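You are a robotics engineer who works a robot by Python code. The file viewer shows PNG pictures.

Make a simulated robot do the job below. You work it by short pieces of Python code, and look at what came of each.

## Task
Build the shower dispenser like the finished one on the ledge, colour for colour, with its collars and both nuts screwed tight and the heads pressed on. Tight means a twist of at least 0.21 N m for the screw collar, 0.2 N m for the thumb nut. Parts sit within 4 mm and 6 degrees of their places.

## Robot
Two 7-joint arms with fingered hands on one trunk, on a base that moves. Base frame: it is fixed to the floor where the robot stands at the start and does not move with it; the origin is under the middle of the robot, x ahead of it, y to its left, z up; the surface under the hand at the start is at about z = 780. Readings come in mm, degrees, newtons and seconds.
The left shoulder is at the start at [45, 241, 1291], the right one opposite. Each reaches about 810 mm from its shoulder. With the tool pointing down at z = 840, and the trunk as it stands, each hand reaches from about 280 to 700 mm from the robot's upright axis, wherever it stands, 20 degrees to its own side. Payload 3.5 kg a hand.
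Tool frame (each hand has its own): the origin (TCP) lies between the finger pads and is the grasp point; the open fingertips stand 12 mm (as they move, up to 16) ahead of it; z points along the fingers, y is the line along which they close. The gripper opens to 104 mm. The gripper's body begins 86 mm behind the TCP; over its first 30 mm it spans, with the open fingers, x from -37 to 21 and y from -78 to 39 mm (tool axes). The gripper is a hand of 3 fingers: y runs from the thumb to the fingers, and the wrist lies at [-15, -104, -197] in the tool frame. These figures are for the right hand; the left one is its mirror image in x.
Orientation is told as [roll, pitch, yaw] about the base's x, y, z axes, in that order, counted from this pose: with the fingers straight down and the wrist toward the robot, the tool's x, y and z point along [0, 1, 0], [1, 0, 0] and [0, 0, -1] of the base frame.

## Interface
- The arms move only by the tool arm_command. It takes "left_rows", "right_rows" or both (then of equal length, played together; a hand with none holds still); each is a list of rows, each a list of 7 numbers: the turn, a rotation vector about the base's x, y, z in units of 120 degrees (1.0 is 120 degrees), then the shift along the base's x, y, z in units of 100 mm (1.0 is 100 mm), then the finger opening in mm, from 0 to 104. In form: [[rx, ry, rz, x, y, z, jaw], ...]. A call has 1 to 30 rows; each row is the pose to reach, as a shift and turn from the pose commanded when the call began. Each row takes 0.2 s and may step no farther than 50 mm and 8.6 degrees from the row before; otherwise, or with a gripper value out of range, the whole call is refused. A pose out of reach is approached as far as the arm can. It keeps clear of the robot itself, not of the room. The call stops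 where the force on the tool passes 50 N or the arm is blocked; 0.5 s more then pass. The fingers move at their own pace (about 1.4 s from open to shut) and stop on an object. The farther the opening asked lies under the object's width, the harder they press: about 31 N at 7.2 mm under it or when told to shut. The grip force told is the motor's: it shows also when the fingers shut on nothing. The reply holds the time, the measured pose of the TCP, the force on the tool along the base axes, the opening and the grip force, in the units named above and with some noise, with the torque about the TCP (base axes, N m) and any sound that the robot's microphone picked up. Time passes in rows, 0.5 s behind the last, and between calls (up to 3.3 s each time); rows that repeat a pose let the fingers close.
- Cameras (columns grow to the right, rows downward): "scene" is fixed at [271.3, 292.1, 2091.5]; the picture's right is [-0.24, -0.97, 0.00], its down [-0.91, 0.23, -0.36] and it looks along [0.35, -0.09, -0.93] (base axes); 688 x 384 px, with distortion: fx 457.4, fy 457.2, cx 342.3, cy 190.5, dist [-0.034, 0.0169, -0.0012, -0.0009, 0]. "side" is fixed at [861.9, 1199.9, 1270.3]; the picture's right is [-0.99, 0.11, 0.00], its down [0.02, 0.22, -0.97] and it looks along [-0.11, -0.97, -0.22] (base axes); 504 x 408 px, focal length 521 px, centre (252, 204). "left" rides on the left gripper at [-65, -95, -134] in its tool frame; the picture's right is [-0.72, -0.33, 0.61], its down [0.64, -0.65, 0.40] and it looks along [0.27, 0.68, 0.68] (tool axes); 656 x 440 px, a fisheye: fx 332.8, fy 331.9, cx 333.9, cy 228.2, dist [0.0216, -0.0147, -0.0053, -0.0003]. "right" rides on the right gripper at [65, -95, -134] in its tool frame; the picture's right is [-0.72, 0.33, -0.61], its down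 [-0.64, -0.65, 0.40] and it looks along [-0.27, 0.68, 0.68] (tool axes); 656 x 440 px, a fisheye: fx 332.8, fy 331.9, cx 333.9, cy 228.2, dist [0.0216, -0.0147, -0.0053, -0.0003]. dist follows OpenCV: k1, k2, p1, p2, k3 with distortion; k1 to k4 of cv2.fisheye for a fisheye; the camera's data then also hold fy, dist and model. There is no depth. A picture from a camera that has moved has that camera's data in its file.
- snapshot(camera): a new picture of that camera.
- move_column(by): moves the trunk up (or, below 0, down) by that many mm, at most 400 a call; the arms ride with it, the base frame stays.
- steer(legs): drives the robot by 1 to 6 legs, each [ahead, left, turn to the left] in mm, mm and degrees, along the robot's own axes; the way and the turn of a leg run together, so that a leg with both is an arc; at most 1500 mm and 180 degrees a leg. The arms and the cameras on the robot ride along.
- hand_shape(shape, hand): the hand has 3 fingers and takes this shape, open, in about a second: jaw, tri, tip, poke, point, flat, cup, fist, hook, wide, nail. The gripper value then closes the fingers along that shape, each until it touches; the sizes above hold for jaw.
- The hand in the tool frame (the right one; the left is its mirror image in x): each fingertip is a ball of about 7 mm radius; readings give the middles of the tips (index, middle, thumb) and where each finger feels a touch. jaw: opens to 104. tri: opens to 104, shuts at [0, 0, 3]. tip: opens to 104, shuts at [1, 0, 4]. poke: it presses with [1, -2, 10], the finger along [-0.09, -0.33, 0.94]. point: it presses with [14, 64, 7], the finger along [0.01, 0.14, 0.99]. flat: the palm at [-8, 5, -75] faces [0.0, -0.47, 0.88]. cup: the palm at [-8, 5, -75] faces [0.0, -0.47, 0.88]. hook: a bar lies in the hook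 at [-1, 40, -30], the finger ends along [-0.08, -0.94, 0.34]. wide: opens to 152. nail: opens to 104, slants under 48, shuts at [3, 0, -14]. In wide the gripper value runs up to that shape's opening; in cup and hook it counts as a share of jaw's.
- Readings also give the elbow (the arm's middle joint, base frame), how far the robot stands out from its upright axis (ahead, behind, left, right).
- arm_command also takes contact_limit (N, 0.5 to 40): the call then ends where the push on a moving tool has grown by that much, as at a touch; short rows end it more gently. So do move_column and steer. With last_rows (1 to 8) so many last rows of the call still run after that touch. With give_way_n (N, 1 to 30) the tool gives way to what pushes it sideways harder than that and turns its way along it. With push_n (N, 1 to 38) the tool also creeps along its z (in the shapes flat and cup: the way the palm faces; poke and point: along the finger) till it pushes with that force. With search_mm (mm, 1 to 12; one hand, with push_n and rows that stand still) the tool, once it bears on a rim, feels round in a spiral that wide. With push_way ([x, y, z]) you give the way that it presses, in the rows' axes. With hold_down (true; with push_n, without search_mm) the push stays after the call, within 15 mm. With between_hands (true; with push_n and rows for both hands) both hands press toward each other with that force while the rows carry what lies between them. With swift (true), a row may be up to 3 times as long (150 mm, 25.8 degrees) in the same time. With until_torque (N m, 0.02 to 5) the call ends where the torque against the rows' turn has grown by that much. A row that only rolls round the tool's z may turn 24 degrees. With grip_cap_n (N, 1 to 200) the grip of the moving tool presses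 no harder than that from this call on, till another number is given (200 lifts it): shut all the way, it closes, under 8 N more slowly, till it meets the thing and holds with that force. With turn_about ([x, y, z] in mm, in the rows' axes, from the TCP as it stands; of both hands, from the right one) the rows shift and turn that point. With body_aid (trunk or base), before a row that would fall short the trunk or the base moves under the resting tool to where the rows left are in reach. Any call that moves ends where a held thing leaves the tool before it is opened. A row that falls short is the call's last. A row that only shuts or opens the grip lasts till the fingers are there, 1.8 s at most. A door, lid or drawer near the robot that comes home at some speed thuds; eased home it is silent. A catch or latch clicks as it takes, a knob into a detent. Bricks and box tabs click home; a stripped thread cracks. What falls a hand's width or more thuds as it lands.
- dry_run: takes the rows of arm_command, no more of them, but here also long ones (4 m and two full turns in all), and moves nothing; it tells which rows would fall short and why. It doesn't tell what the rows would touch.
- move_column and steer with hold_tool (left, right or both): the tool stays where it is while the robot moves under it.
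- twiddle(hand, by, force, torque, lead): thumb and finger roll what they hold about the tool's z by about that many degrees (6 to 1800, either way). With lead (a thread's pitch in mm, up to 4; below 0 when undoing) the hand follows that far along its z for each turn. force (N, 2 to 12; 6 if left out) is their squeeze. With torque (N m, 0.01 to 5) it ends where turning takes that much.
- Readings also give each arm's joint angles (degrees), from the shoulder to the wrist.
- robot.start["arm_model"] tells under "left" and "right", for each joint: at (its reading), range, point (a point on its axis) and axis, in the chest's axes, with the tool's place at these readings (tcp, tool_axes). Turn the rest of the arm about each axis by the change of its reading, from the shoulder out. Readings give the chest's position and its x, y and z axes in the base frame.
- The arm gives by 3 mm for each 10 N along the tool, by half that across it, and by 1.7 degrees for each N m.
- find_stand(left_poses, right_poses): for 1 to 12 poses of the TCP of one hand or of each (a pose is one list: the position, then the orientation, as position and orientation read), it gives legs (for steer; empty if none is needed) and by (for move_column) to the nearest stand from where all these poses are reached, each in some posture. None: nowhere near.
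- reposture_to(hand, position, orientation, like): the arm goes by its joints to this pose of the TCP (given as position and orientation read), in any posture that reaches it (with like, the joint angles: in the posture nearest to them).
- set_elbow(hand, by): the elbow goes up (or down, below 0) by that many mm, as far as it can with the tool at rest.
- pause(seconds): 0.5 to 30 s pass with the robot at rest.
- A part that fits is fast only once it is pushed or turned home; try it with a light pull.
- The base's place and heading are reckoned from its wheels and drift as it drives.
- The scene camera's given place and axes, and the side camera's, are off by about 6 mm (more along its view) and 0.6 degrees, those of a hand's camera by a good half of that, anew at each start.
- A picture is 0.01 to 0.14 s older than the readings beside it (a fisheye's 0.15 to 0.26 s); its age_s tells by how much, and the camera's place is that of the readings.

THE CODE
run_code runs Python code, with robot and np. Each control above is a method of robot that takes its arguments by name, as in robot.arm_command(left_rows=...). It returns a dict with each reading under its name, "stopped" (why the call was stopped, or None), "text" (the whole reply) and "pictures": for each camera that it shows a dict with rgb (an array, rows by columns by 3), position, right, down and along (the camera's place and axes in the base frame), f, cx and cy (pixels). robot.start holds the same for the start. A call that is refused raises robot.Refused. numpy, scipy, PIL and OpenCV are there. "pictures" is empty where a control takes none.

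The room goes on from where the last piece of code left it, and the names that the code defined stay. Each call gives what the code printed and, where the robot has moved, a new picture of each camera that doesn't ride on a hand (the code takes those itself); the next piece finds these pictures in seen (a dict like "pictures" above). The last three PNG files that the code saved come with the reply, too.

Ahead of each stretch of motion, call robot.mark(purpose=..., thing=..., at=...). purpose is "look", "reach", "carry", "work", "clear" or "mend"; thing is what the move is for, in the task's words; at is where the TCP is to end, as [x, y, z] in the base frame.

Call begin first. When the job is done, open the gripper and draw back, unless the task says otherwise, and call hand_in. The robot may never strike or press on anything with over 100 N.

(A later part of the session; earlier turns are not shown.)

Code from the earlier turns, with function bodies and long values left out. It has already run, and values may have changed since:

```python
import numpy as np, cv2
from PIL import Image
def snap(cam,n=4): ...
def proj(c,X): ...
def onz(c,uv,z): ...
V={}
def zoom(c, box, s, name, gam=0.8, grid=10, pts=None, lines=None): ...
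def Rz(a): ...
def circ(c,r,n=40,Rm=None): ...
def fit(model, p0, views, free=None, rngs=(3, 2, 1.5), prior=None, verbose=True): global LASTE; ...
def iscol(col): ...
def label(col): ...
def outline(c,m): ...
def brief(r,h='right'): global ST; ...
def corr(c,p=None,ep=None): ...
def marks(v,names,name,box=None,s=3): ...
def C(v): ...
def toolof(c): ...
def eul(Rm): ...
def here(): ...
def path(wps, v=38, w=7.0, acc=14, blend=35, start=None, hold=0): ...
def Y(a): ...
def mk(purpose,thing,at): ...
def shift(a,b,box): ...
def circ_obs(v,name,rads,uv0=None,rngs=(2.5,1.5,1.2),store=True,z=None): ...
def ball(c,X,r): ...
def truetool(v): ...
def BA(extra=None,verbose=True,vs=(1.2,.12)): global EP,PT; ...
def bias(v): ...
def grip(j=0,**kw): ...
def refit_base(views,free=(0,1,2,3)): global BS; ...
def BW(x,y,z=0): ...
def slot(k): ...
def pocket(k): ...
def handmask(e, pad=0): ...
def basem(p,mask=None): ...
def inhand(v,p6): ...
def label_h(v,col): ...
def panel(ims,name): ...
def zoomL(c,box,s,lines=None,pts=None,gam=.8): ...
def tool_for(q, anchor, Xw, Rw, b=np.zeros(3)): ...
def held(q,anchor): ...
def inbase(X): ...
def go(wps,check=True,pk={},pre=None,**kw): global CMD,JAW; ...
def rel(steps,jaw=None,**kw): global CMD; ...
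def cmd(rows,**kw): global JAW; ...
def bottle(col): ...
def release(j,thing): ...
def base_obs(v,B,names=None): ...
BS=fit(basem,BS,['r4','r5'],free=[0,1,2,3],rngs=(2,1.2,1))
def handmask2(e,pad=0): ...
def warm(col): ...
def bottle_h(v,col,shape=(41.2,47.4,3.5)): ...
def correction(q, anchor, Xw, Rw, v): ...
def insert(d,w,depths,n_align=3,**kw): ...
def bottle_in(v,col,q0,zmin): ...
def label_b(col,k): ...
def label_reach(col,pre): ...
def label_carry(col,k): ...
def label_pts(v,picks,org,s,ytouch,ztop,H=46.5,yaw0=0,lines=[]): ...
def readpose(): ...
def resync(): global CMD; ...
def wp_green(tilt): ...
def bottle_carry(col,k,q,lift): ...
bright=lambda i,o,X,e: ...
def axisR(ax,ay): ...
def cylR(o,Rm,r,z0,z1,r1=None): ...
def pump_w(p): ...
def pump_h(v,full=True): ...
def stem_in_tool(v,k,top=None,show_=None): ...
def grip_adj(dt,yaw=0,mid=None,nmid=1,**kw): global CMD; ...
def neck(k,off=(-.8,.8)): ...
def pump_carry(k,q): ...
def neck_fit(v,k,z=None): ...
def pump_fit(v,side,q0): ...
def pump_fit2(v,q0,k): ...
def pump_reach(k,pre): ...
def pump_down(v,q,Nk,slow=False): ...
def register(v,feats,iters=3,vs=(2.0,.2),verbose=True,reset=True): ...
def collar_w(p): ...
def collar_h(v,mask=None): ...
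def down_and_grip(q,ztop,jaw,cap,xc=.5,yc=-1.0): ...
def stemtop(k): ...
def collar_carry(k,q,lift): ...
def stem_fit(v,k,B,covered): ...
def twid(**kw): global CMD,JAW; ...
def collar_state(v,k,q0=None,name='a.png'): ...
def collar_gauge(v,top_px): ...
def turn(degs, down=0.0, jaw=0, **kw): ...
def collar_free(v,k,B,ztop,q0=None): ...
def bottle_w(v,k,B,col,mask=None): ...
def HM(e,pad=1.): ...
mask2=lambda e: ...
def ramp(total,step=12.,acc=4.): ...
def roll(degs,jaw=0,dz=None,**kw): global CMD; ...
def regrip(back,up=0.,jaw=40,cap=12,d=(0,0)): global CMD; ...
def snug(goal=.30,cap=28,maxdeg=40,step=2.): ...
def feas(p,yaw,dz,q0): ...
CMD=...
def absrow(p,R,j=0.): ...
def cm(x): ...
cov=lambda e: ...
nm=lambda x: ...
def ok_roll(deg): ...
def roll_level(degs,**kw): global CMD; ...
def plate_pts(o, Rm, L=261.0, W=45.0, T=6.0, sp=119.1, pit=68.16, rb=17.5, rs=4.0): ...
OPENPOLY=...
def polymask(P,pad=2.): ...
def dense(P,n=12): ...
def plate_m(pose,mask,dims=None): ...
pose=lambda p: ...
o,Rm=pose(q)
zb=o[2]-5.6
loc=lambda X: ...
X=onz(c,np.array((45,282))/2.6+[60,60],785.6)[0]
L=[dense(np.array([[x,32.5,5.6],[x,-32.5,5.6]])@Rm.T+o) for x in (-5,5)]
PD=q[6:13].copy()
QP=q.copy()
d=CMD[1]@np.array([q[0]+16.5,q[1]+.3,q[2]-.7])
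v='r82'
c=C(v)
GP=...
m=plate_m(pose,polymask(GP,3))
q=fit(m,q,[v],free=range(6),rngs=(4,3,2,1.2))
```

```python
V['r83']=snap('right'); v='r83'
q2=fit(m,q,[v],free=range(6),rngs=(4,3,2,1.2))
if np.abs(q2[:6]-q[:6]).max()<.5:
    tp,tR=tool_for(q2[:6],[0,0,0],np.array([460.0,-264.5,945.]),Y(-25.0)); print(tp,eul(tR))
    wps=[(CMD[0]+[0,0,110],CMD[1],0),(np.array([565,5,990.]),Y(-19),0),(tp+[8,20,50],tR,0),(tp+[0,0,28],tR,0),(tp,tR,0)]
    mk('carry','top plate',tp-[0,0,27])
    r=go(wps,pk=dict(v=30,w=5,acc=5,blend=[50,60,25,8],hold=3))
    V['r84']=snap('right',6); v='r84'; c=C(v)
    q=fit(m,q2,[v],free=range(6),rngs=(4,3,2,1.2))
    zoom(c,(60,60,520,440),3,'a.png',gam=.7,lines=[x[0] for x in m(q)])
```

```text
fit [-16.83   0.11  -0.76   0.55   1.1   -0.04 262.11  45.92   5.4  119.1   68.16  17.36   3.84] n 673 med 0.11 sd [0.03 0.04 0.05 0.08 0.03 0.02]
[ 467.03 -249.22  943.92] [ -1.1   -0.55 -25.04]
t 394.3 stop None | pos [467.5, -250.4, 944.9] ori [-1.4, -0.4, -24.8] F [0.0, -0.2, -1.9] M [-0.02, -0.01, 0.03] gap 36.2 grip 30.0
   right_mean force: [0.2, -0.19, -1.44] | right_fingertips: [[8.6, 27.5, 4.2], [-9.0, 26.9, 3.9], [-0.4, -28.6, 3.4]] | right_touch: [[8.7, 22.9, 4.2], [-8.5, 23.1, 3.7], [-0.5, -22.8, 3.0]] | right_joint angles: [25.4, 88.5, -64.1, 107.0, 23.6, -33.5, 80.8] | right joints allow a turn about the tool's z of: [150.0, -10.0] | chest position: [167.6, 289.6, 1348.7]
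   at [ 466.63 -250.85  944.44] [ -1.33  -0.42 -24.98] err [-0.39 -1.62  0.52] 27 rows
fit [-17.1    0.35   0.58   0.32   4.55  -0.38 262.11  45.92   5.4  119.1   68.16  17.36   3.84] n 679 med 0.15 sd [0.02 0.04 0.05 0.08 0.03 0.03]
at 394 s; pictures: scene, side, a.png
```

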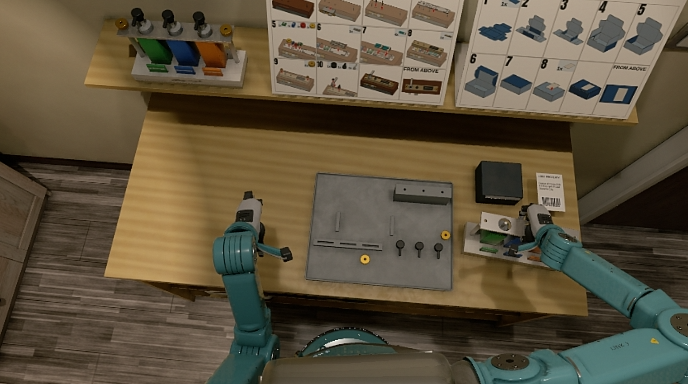

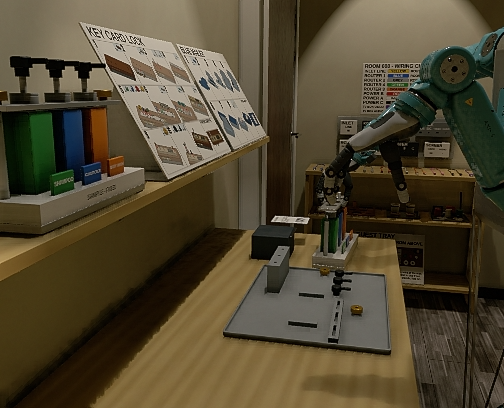

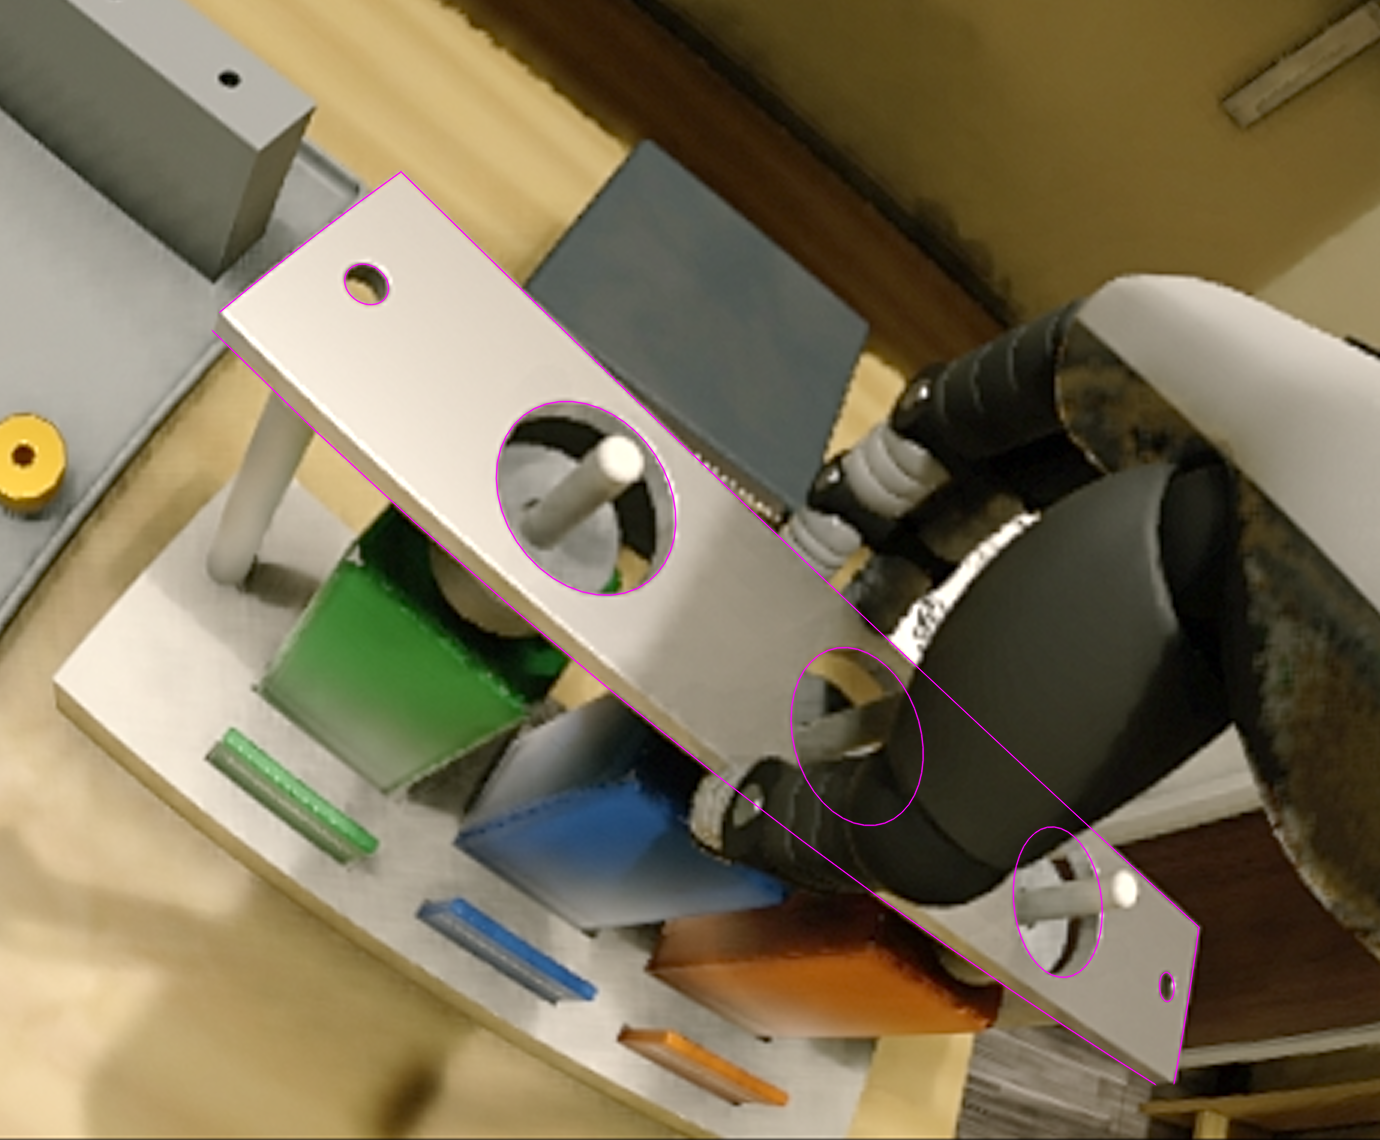

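```python
def plate_poly(v,q):
    o,Rm=inhand(v,q[:6]); t,b,s_,h=plate_pts(o,Rm,*q[6:13]); P=np.vstack([dense(t),dense(t)+Rm[:,2]*q[8]])
    return cv2.convexHull(proj(C(v),P).astype(np.float32))[:,0]
def base_masked(masks):
    def m(p):
        M=basem(p); out=[]
        for a,k,t in M:
            out.append((a,k,(lambda t:lambda i,o,X,e:t(i,o,X,e)&~np.any([mm(e) for mm in masks],0))(t)))
        return out
    return m
def plate_state(v,q0,zplate=None):
    global m
    c=C(v); pose=lambda p:inhand(v,p[:6]); m=plate_m(pose,polymask(GP,3))
    q=fit(m,q0,[v],free=range(6),rngs=(4,3,2,1.2),verbose=False); o,Rm=pose(q)
    bm=base_masked([polymask(plate_poly(v,q),3),polymask(GP,3)]); B=fit(bm,BS,[v],free=[0,1,2,3],rngs=(3,2,1.2,1))
    inb=lambda X:Rz(B[2]).T@(X-np.r_[B[:2],B[3]])
    print('q',q[:6],'plate ori',eul(Rm))
    for k in (1,0,-1): print('  bottom of hole',k,inb(o+Rm@[k*119.1,0,q[8]])-[0,k*119.1,0])
    return q,B,bm,inb
q,B,bm,inb=plate_state('r84',q); c=C('r84')
for k,u in ((0,(622,456)),(2,(1125,888))):
    print('stem',k,inb(onz(c,np.array(u)/3+[60,60],B[3]+144.3)[0])-[0,(1-k)*68.16,0])
zoom(c,(60,60,520,440),3,'a.png',gam=.7,lines=[outline(c,x) for x in bm(B)])
```

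```text
fit [ 459.89 -264.59  -25.2   815.07   68.16   44.19   50.19  -42.04    6.07   47.09  -10.92   90.34  270.59  119.12] n 601 med 0.11 sd [0.04 0.03 0.02 0.11]
q [-17.1    0.36   0.58   0.32   4.54  -0.38] plate ori [  3.22  -0.11 -24.6 ]
  bottom of hole 1 [ -0.57  -1.69 130.49]
  bottom of hole 0 [  0.68  -1.49 123.8 ]
  bottom of hole -1 [  1.93  -1.3  117.12]
stem 0 [  1.44  -0.84 144.3 ]
stem 2 [  0.54  -0.27 144.3 ]
at 394 s; pictures: a.png
```

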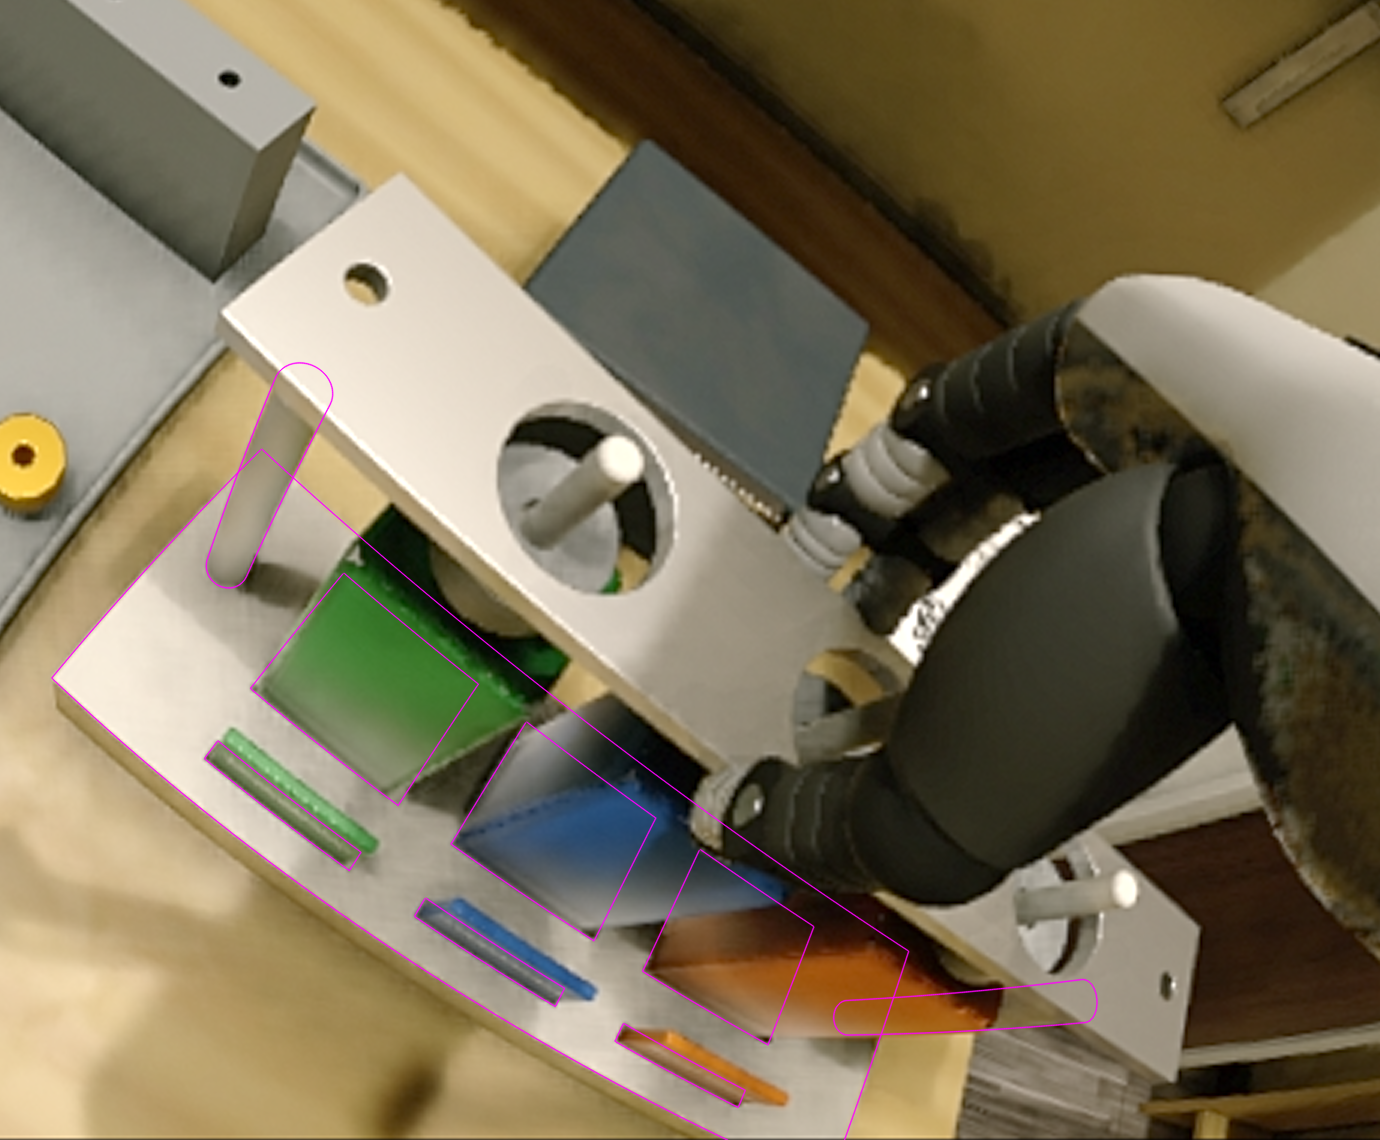

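```python
def plate_corr(v,q,B,h,off=(0,0)):
    Xw=Rz(B[2])@np.array([off[0],off[1],0.])+[B[0],B[1],B[3]+h]
    return correction(q[:6],[0,0,q[8]],Xw,Y(B[2]),v)
d,w=plate_corr('r84',q,B,119.8,(.2,0)); print(d,w)
r=rel([np.r_[d[:2]*a,d[2]*b,w*a] for a,b in ((.25,-.1),(.65,.15),(.9,.6),(1,1),(1,1),(1,1))],contact_limit=2.5)
V['r85']=snap('right',6)
q,B,bm,inb=plate_state('r85',q); c=C('r85')
zoom(c,(60,60,520,440),3,'a.png',gam=.7,lines=[outline(c,x) for x in bm(B)])
```

```text
[ 0.49  1.74 -4.95] [-2.87  1.46 -0.6 ]
t 395.7 stop None | pos [467.6, -249.0, 941.0] ori [-4.4, -0.5, -25.4] F [0.4, 0.2, -1.1] M [0.03, 0.02, 0.03] gap 36.2 grip 30.1
   right_mean force: [-0.1, -0.03, -1.21] | right_fingertips: [[8.6, 27.5, 4.2], [-9.0, 26.9, 3.9], [-0.4, -28.6, 3.4]] | right_touch: [[9.2, 22.1, 3.5], [-8.5, 23.2, 3.5], [-0.3, -22.8, 3.8]] | right_joint angles: [25.5, 86.7, -63.8, 107.7, 21.9, -38.5, 80.6] | right joints allow a turn about the tool's z of: [140.0, -20.0] | chest position: [167.5, 289.6, 1348.7]
   at [ 468.75 -250.03  939.5 ] [ -4.22  -0.46 -25.38]
fit [ 461.07 -265.37  -25.09  814.34   68.16   44.19   50.19  -42.04    6.07   47.09  -10.92   90.34  270.59  119.12] n 640 med 0.12 sd [0.03 0.03 0.02 0.11]
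q [-17.12   0.37   0.62   0.32   4.68  -0.41] plate ori [  0.47  -0.12 -24.99]
  bottom of hole 1 [  0.52   0.07 121.38]
  bottom of hole 0 [  0.73   0.07 120.41]
  bottom of hole -1 [  0.95   0.08 119.44]
at 396 s; pictures: scene, side, a.png
```

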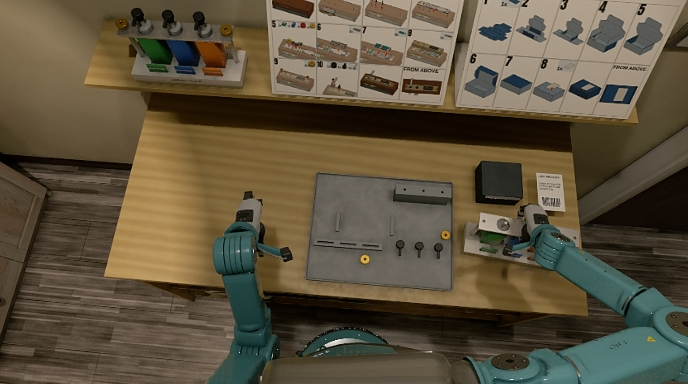

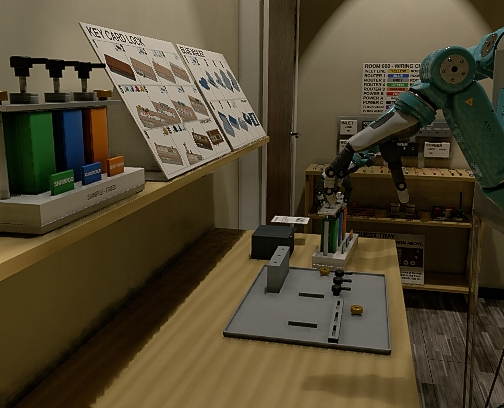

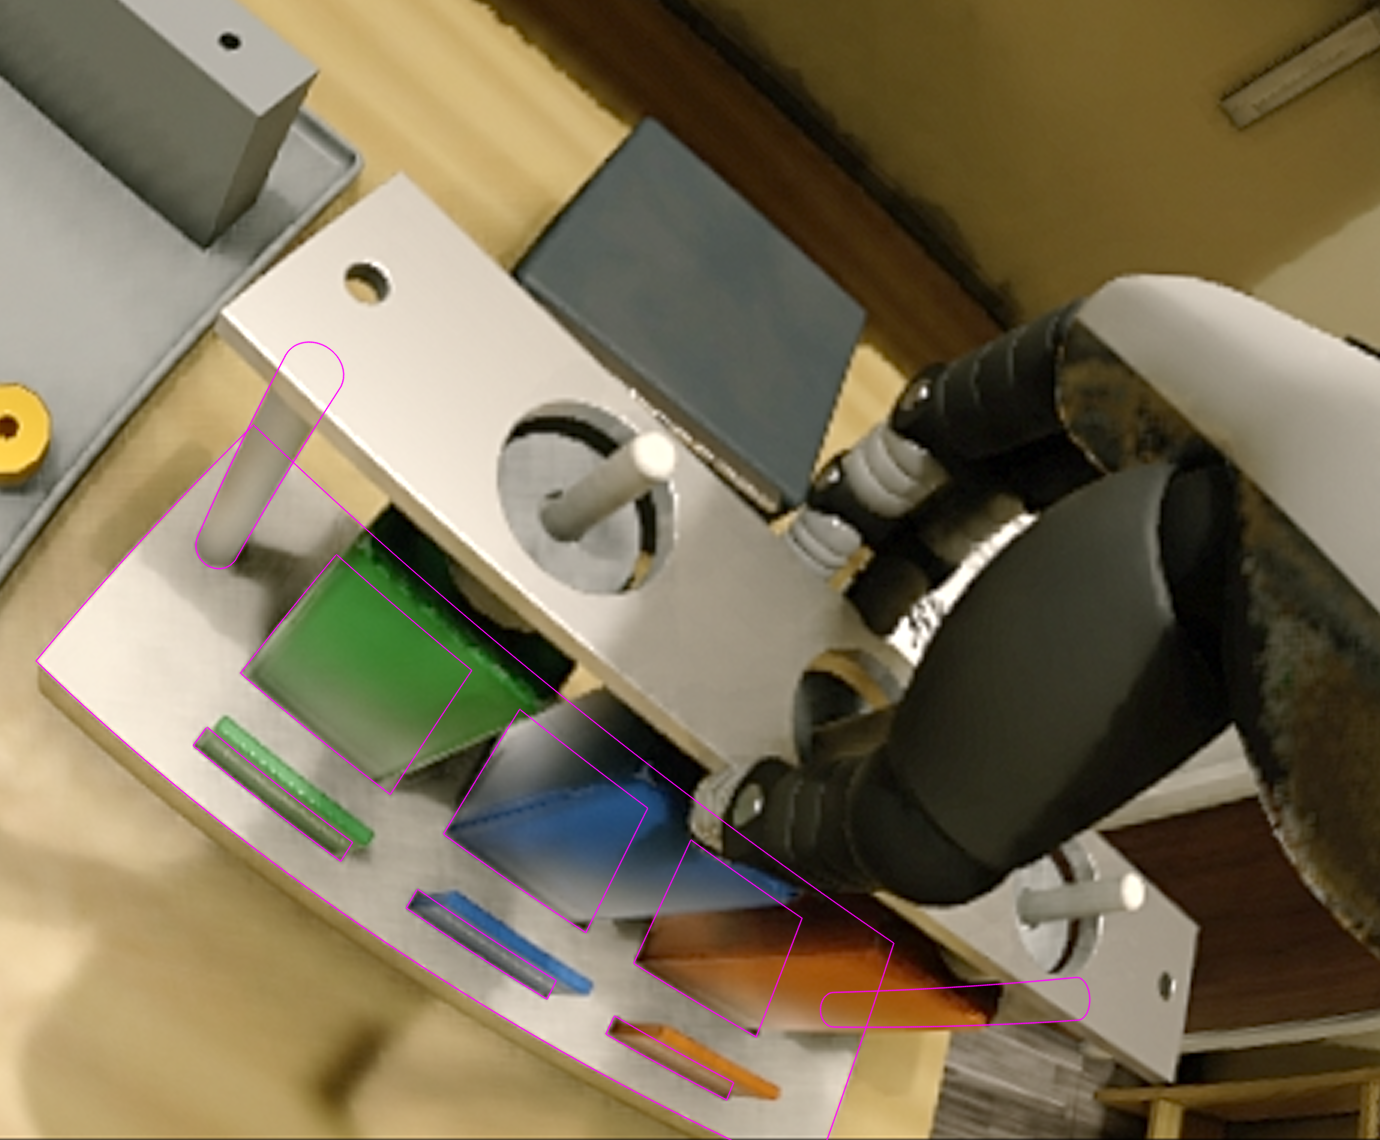

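```python
d=Rz(B[2])@np.array([-.55,-.05,0]); w=np.array([0,0,-.08])+Rz(B[2])@np.array([-.3,0,0])
r=rel([np.r_[d*a+[0,0,-z],w*a] for a,z in ((.7,.7),(1,2),(1,4),(1,6),(1,8),(1,10),(1,11))],contact_limit=2.5)
V['r86']=snap('right',6)
q,B,bm,inb=plate_state('r86',q); c=C('r86')
zoom(c,(60,60,520,440),3,'a.png',gam=.7)
```

```text
t 397.4 stop None | pos [467.0, -247.2, 929.7] ori [-4.8, -0.5, -25.5] F [-0.1, -0.5, -2.0] M [0.03, 0.02, -0.02] gap 35.6 grip 29.9
   right_fingertips: [[8.6, 27.5, 4.2], [-8.3, 26.8, 4.6], [-0.4, -28.6, 3.4]] | right_touch: [[8.6, 23.1, 4.1], [-7.4, 23.4, 3.9], [0.0, -22.8, 3.5]] | right_joint angles: [24.7, 85.1, -64.1, 106.4, 19.5, -38.6, 81.8] | right joints allow a turn about the tool's z of: [150.0, -20.0] | chest position: [167.6, 289.6, 1348.7]
   at [ 466.35 -248.11  928.59] [ -4.7   -0.61 -25.45]
fit [ 459.72 -264.04  -25.14  814.13   68.16   44.19   50.19  -42.04    6.07   47.09  -10.92   90.34  270.59  119.12] n 654 med 0.12 sd [0.03 0.03 0.02 0.1 ]
q [-17.18   0.31   0.46   0.29   4.69  -0.42] plate ori [ -0.01  -0.3  -25.04]
  bottom of hole 1 [ -0.73   0.08 109.98]
  bottom of hole 0 [ -0.54   0.08 110.01]
  bottom of hole -1 [ -0.34   0.08 110.03]
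at 397 s; pictures: scene, side, a.png
```

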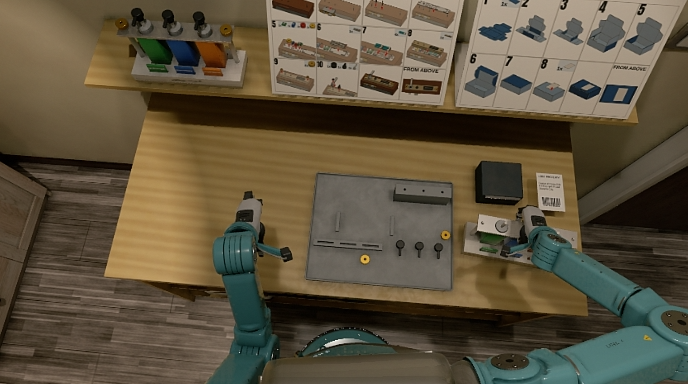

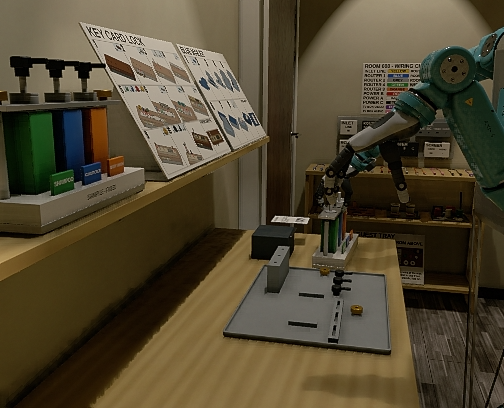

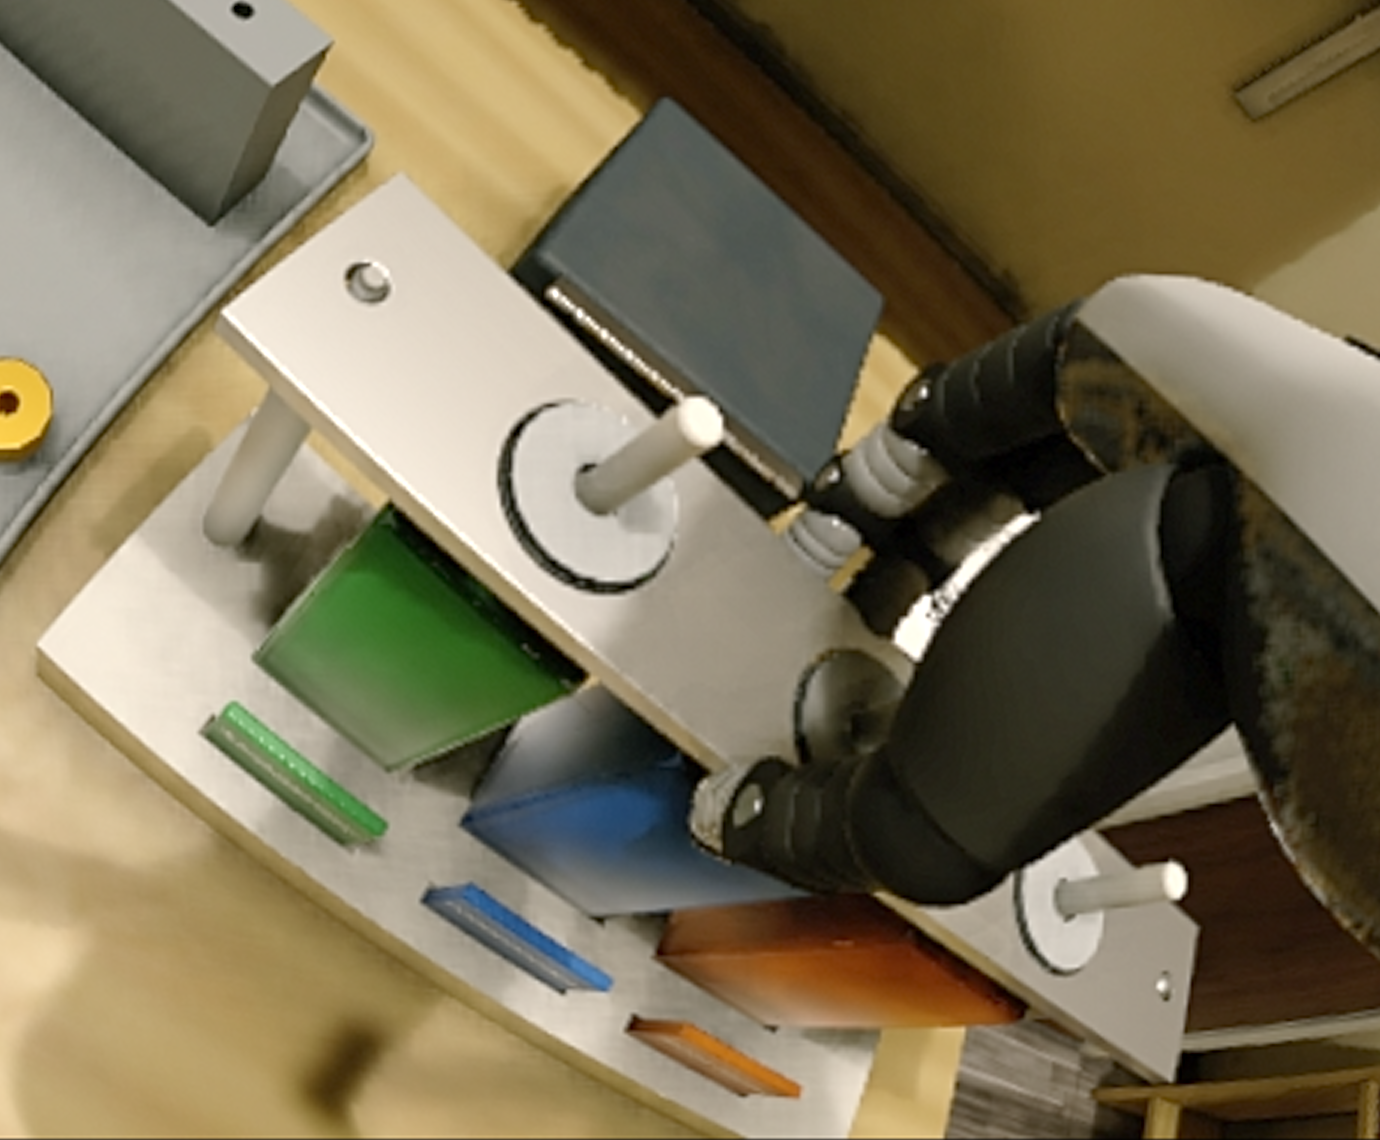

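```python
d=Rz(B[2])@np.array([.2,0,0])
r=rel([d+[0,0,-z] for z in (2.5,5.5,8.5,10.5,12,13,14,15)],contact_limit=2.5)
V['r87']=snap('right',6)
q,B,bm,inb=plate_state('r87',q); c=C('r87')
zoom(c,(60,60,520,440),3,'a.png',gam=.7)
```

```text
t 398.9 stop stopped in row 5 (right hand): the force on the tool changed by as much as was asked; the commanded pose now lies on the row's line, as far along as the tool got | pos [467.3, -247.9, 920.4] ori [-4.6, -0.6, -25.5] F [0.9, -0.3, 0.3] M [0.02, 0.0, -0.02] gap 35.6 grip 30.4
   right_fingertips: [[8.6, 27.5, 4.2], [-8.3, 26.8, 4.6], [-0.4, -28.6, 3.4]] | right_touch: [[9.2, 23.3, 4.0], [-8.5, 22.7, 4.5], [-0.2, -22.8, 2.6]] | right_joint angles: [24.2, 83.7, -64.3, 104.9, 18.2, -38.2, 82.5] | right joints allow a turn about the tool's z of: [150.0, -20.0] | chest position: [167.5, 289.8, 1348.7]
   at [ 466.4  -248.49  919.64] [ -4.75  -0.6  -25.44]
fit [ 459.51 -264.93  -25.04  815.93   68.16   44.19   50.19  -42.04    6.07   47.09  -10.92   90.34  270.59  119.12] n 632 med 0.13 sd [0.03 0.03 0.02 0.11]
q [-16.89   0.33   0.43   0.46   4.72  -0.67] plate ori [ -0.03  -0.11 -24.79]
  bottom of hole 1 [-1.02  0.94 99.23]
  bottom of hole 0 [-0.49  0.94 99.29]
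  bottom of hole -1 [ 0.03  0.94 99.35]
at 399 s; pictures: scene, side, a.png
```

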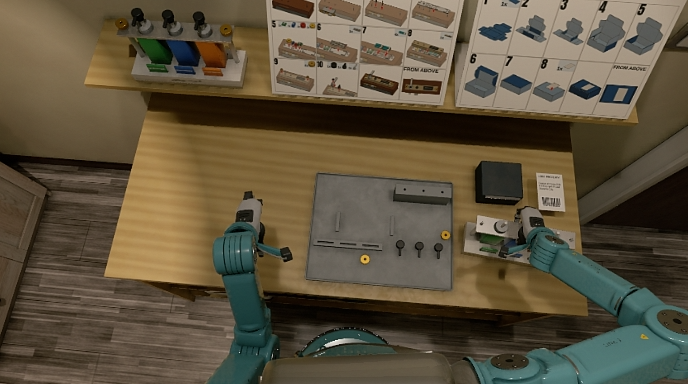

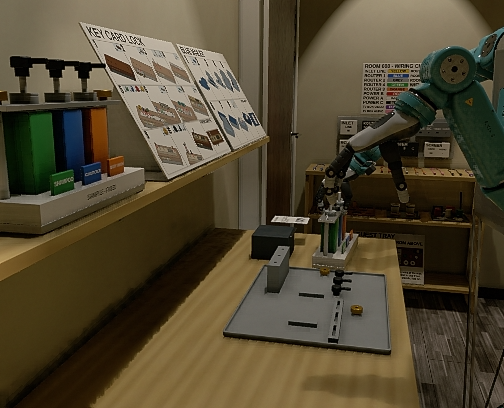

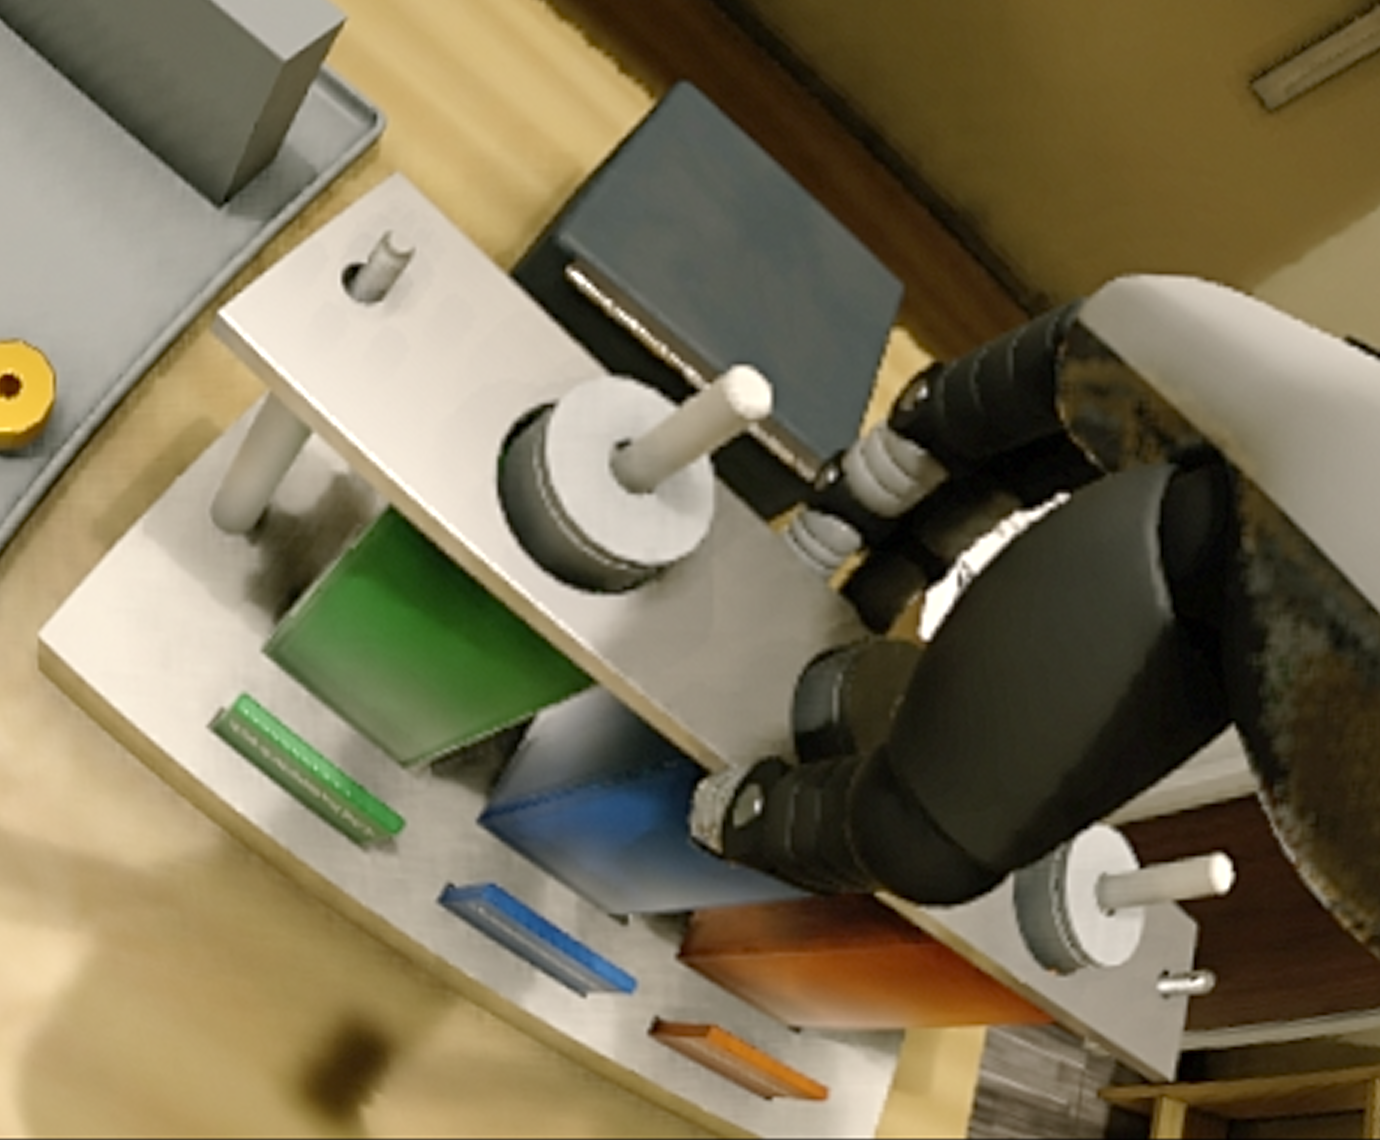

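```python
ims=[]
for v_,n in (('r80','n2'),('r80','n1'),('r57','n2'),('r54','n2')):
    c_=C(v_); u=proj(c_,PT[n]-[0,0,6])[0]; h=32 if n=='n1' else 22
    ims.append(cv2.resize(zoom(c_,(u[0]-h,u[1]-h,u[0]+h,u[1]+h),10,None,gam=.7),(380,380)))
panel(ims,'a.png')
V['s87']=snap('side',8); c_=C('s87'); u=proj(c_,PT['n1']-[0,0,6])[0]
panel([zoom(c_,(0,40,130,130),7,None),zoom(c_,(u[0]-15,u[1]-15,u[0]+15,u[1]+15),16,None)],'b.png')
V['l87']=snap('left',6); Image.fromarray(np.clip(V['l87']['rgb'],0,255).astype(np.uint8)).resize((1312,880),Image.BICUBIC).save('c.png')
```

```text
at 399 s; pictures: a.png, b.png, c.png
```

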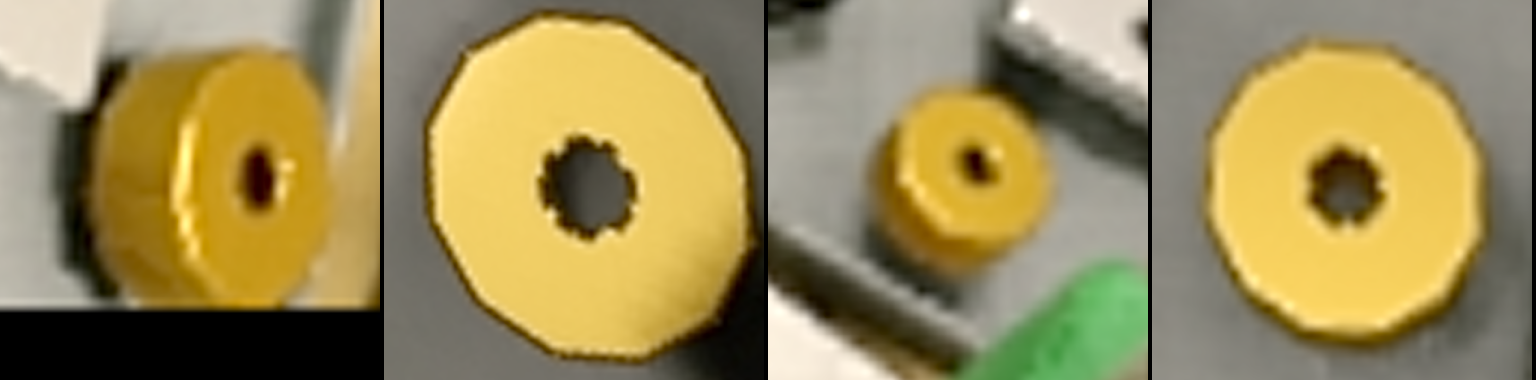

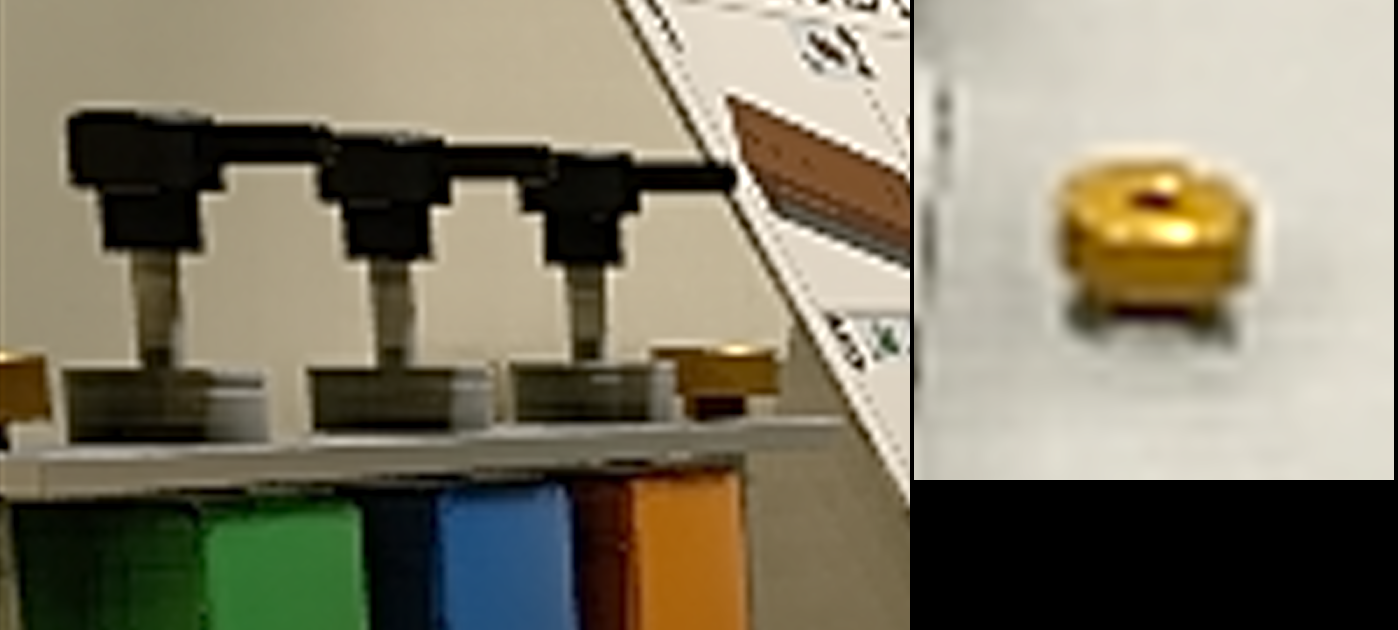

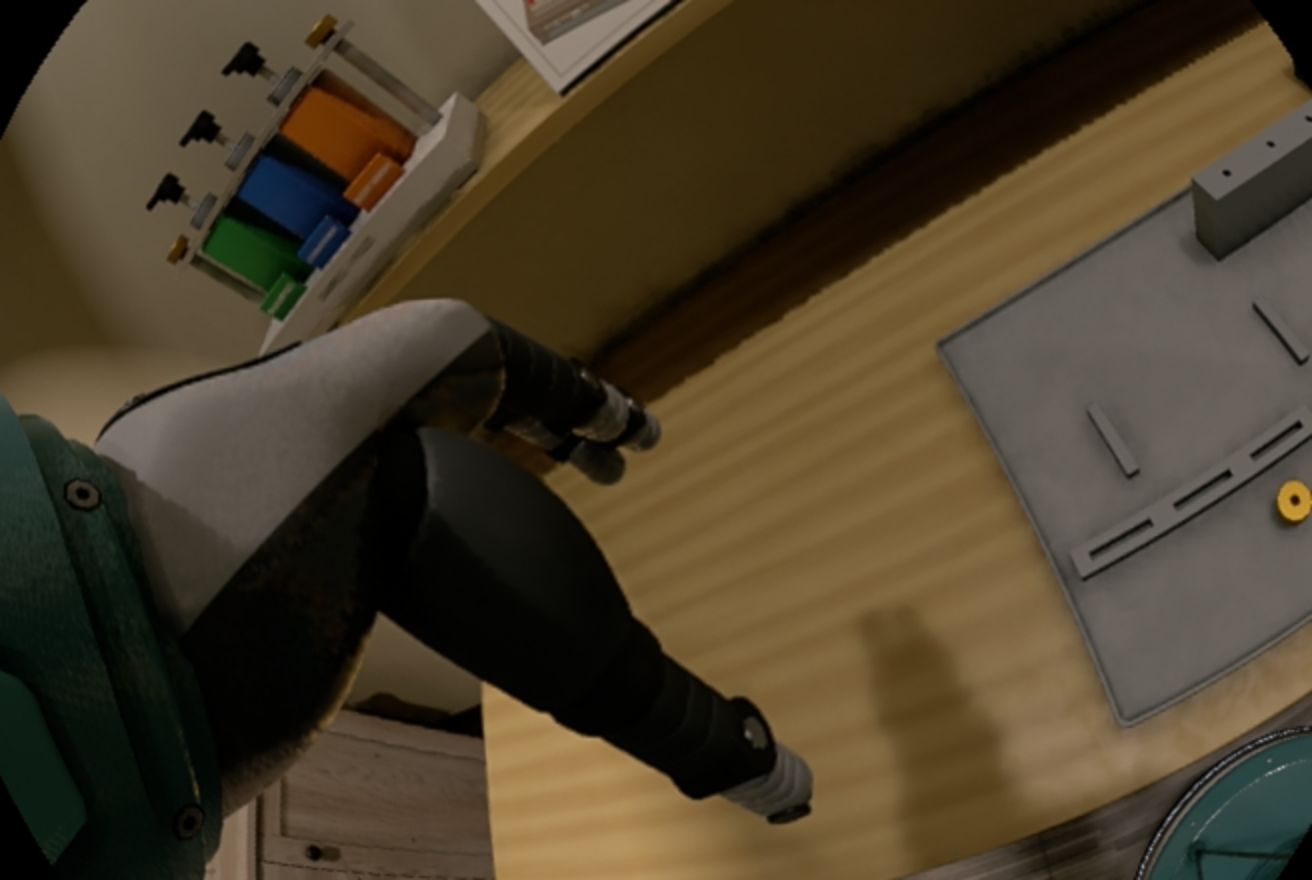

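```python
resync(); mk('clear','top plate',CMD[0]+[0,0,65])
r=cmd([[0.,0,0,0,0,0,56.]])
V['r88']=snap('right',4)
r=go([(CMD[0]+[0,0,52],Y(-25),58),(np.array([500,-175,988.]),Y(-18),70)],pk=dict(v=30,w=6,acc=10,blend=22))
r=robot.hand_shape(shape='tip',hand='right'); brief(r); JAW=104
n2=PT['n2']; tp=np.r_[n2[:2],818.]; mk('reach','thumb nut',tp-[0,0,18])
r=go([(np.array([530,-78,975.]),Y(-9),60),(tp+[0,4,60],Y(-8),40),(tp,Y(-8),38)],pk=dict(v=32,w=6,acc=10,blend=[45,20],hold=2))
V['r89']=snap('right'); c=C('r89')
def nut_pts(o,Rm,R=13.,ph=0.,h=9.):
    t=np.radians(np.arange(12)*30+ph); P=np.c_[R*np.cos(t),R*np.sin(t),0*t]
    return np.vstack([P@Rm.T+o,(P+[0,0,h])@Rm.T+o])
def nut_w(mask):
    def m(p):
        o=np.array(p[:3]); t=lambda i,o_,X,e:~mask(e)
        return [(nut_pts(o,Y(0),p[3],p[4],p[5]),'hull',t),(circ(o,p[6]),'line',t)]
    return m
zoom(c,(150,150,480,440),3.5,'a.png',gam=.7,lines=[outline(c,x) for x in nut_w(lambda e:handmask2(e,0))([*n2,13,0,9,3.4])])
q,B,bm,inb=plate_state('r88',q)
```

```text
t 400.2 stop None | pos [467.4, -247.9, 920.3] ori [-4.9, -0.5, -25.4] F [1.1, 0.6, 0.4] M [-0.01, 0.01, 0.02] gap 56.6 grip 0.1
   right_mean force: [0.3, -0.09, 0.2] | right_fingertips: [[9.0, 35.4, 4.1], [-9.0, 35.0, 3.9], [0.0, -37.1, 2.9]] | right_joint angles: [24.1, 83.7, -64.3, 104.9, 18.1, -38.2, 82.5] | right joints allow a turn about the tool's z of: [150.0, -20.0] | chest position: [167.5, 289.8, 1348.7]
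t 402.1 stop None | pos [501.5, -174.0, 988.9] ori [-0.2, 0.1, -18.3] F [0.0, 0.9, -0.2] M [0.01, 0.0, -0.01] gap 69.3 grip 0.1
   right_fingertips: [[9.0, 40.9, 3.4], [-8.1, 41.4, 3.7], [-0.4, -43.1, 2.5]] | right_joint angles: [29.8, 85.3, -57.9, 117.3, 32.8, -45.3, 69.5] | right joints allow a turn about the tool's z of: [130.0, -20.0] | chest position: [167.5, 289.7, 1348.7]
   at [ 501.29 -175.53  988.3 ] [ -0.1    0.13 -18.27] err [ 1.29 -0.53  0.3 ] 8 rows
t 403.0 stop None | pos [501.5, -174.2, 988.9] ori [-0.1, 0.0, -18.3] F [-0.3, 0.1, 0.1] M [-0.01, 0.01, -0.02] gap 90.5 grip 0.0
t 406.0 stop None | pos [528.3, -86.7, 818.4] ori [0.3, 0.3, -8.4] F [0.1, 0.3, 0.1] M [0.01, 0.01, 0.0] gap 35.3 grip 0.1
   right_mean force: [0.12, 0.15, -0.06] | right_fingertips: [[-0.3, 26.2, 4.0], [-8.7, -4.6, -46.3], [-0.3, -26.9, 2.4]] | right_joint angles: [22.9, 55.5, -62.6, 92.3, 10.6, -37.1, 68.1] | right joints allow a turn about the tool's z of: [160.0, -30.0] | chest position: [167.6, 289.8, 1348.0]
   at [529.22 -88.76 816.62] [ 0.24  0.31 -8.42] err [ 0.65 -0.58 -1.38] 13 rows
fit [ 459.44 -264.88  -25.03  815.86   68.16   44.19   50.19  -42.04    6.07   47.09  -10.92   90.34  270.59  119.12] n 636 med 0.13 sd [0.03 0.03 0.02 0.1 ]
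q [-16.86   0.26   0.45   0.64   4.75  -0.59] plate ori [ -0.03   0.04 -24.8 ]
  bottom of hole 1 [-0.98  0.94 99.24]
  bottom of hole 0 [-0.5   0.94 99.31]
  bottom of hole -1 [-0.03  0.94 99.38]
at 406 s; pictures: scene, side, a.png
```

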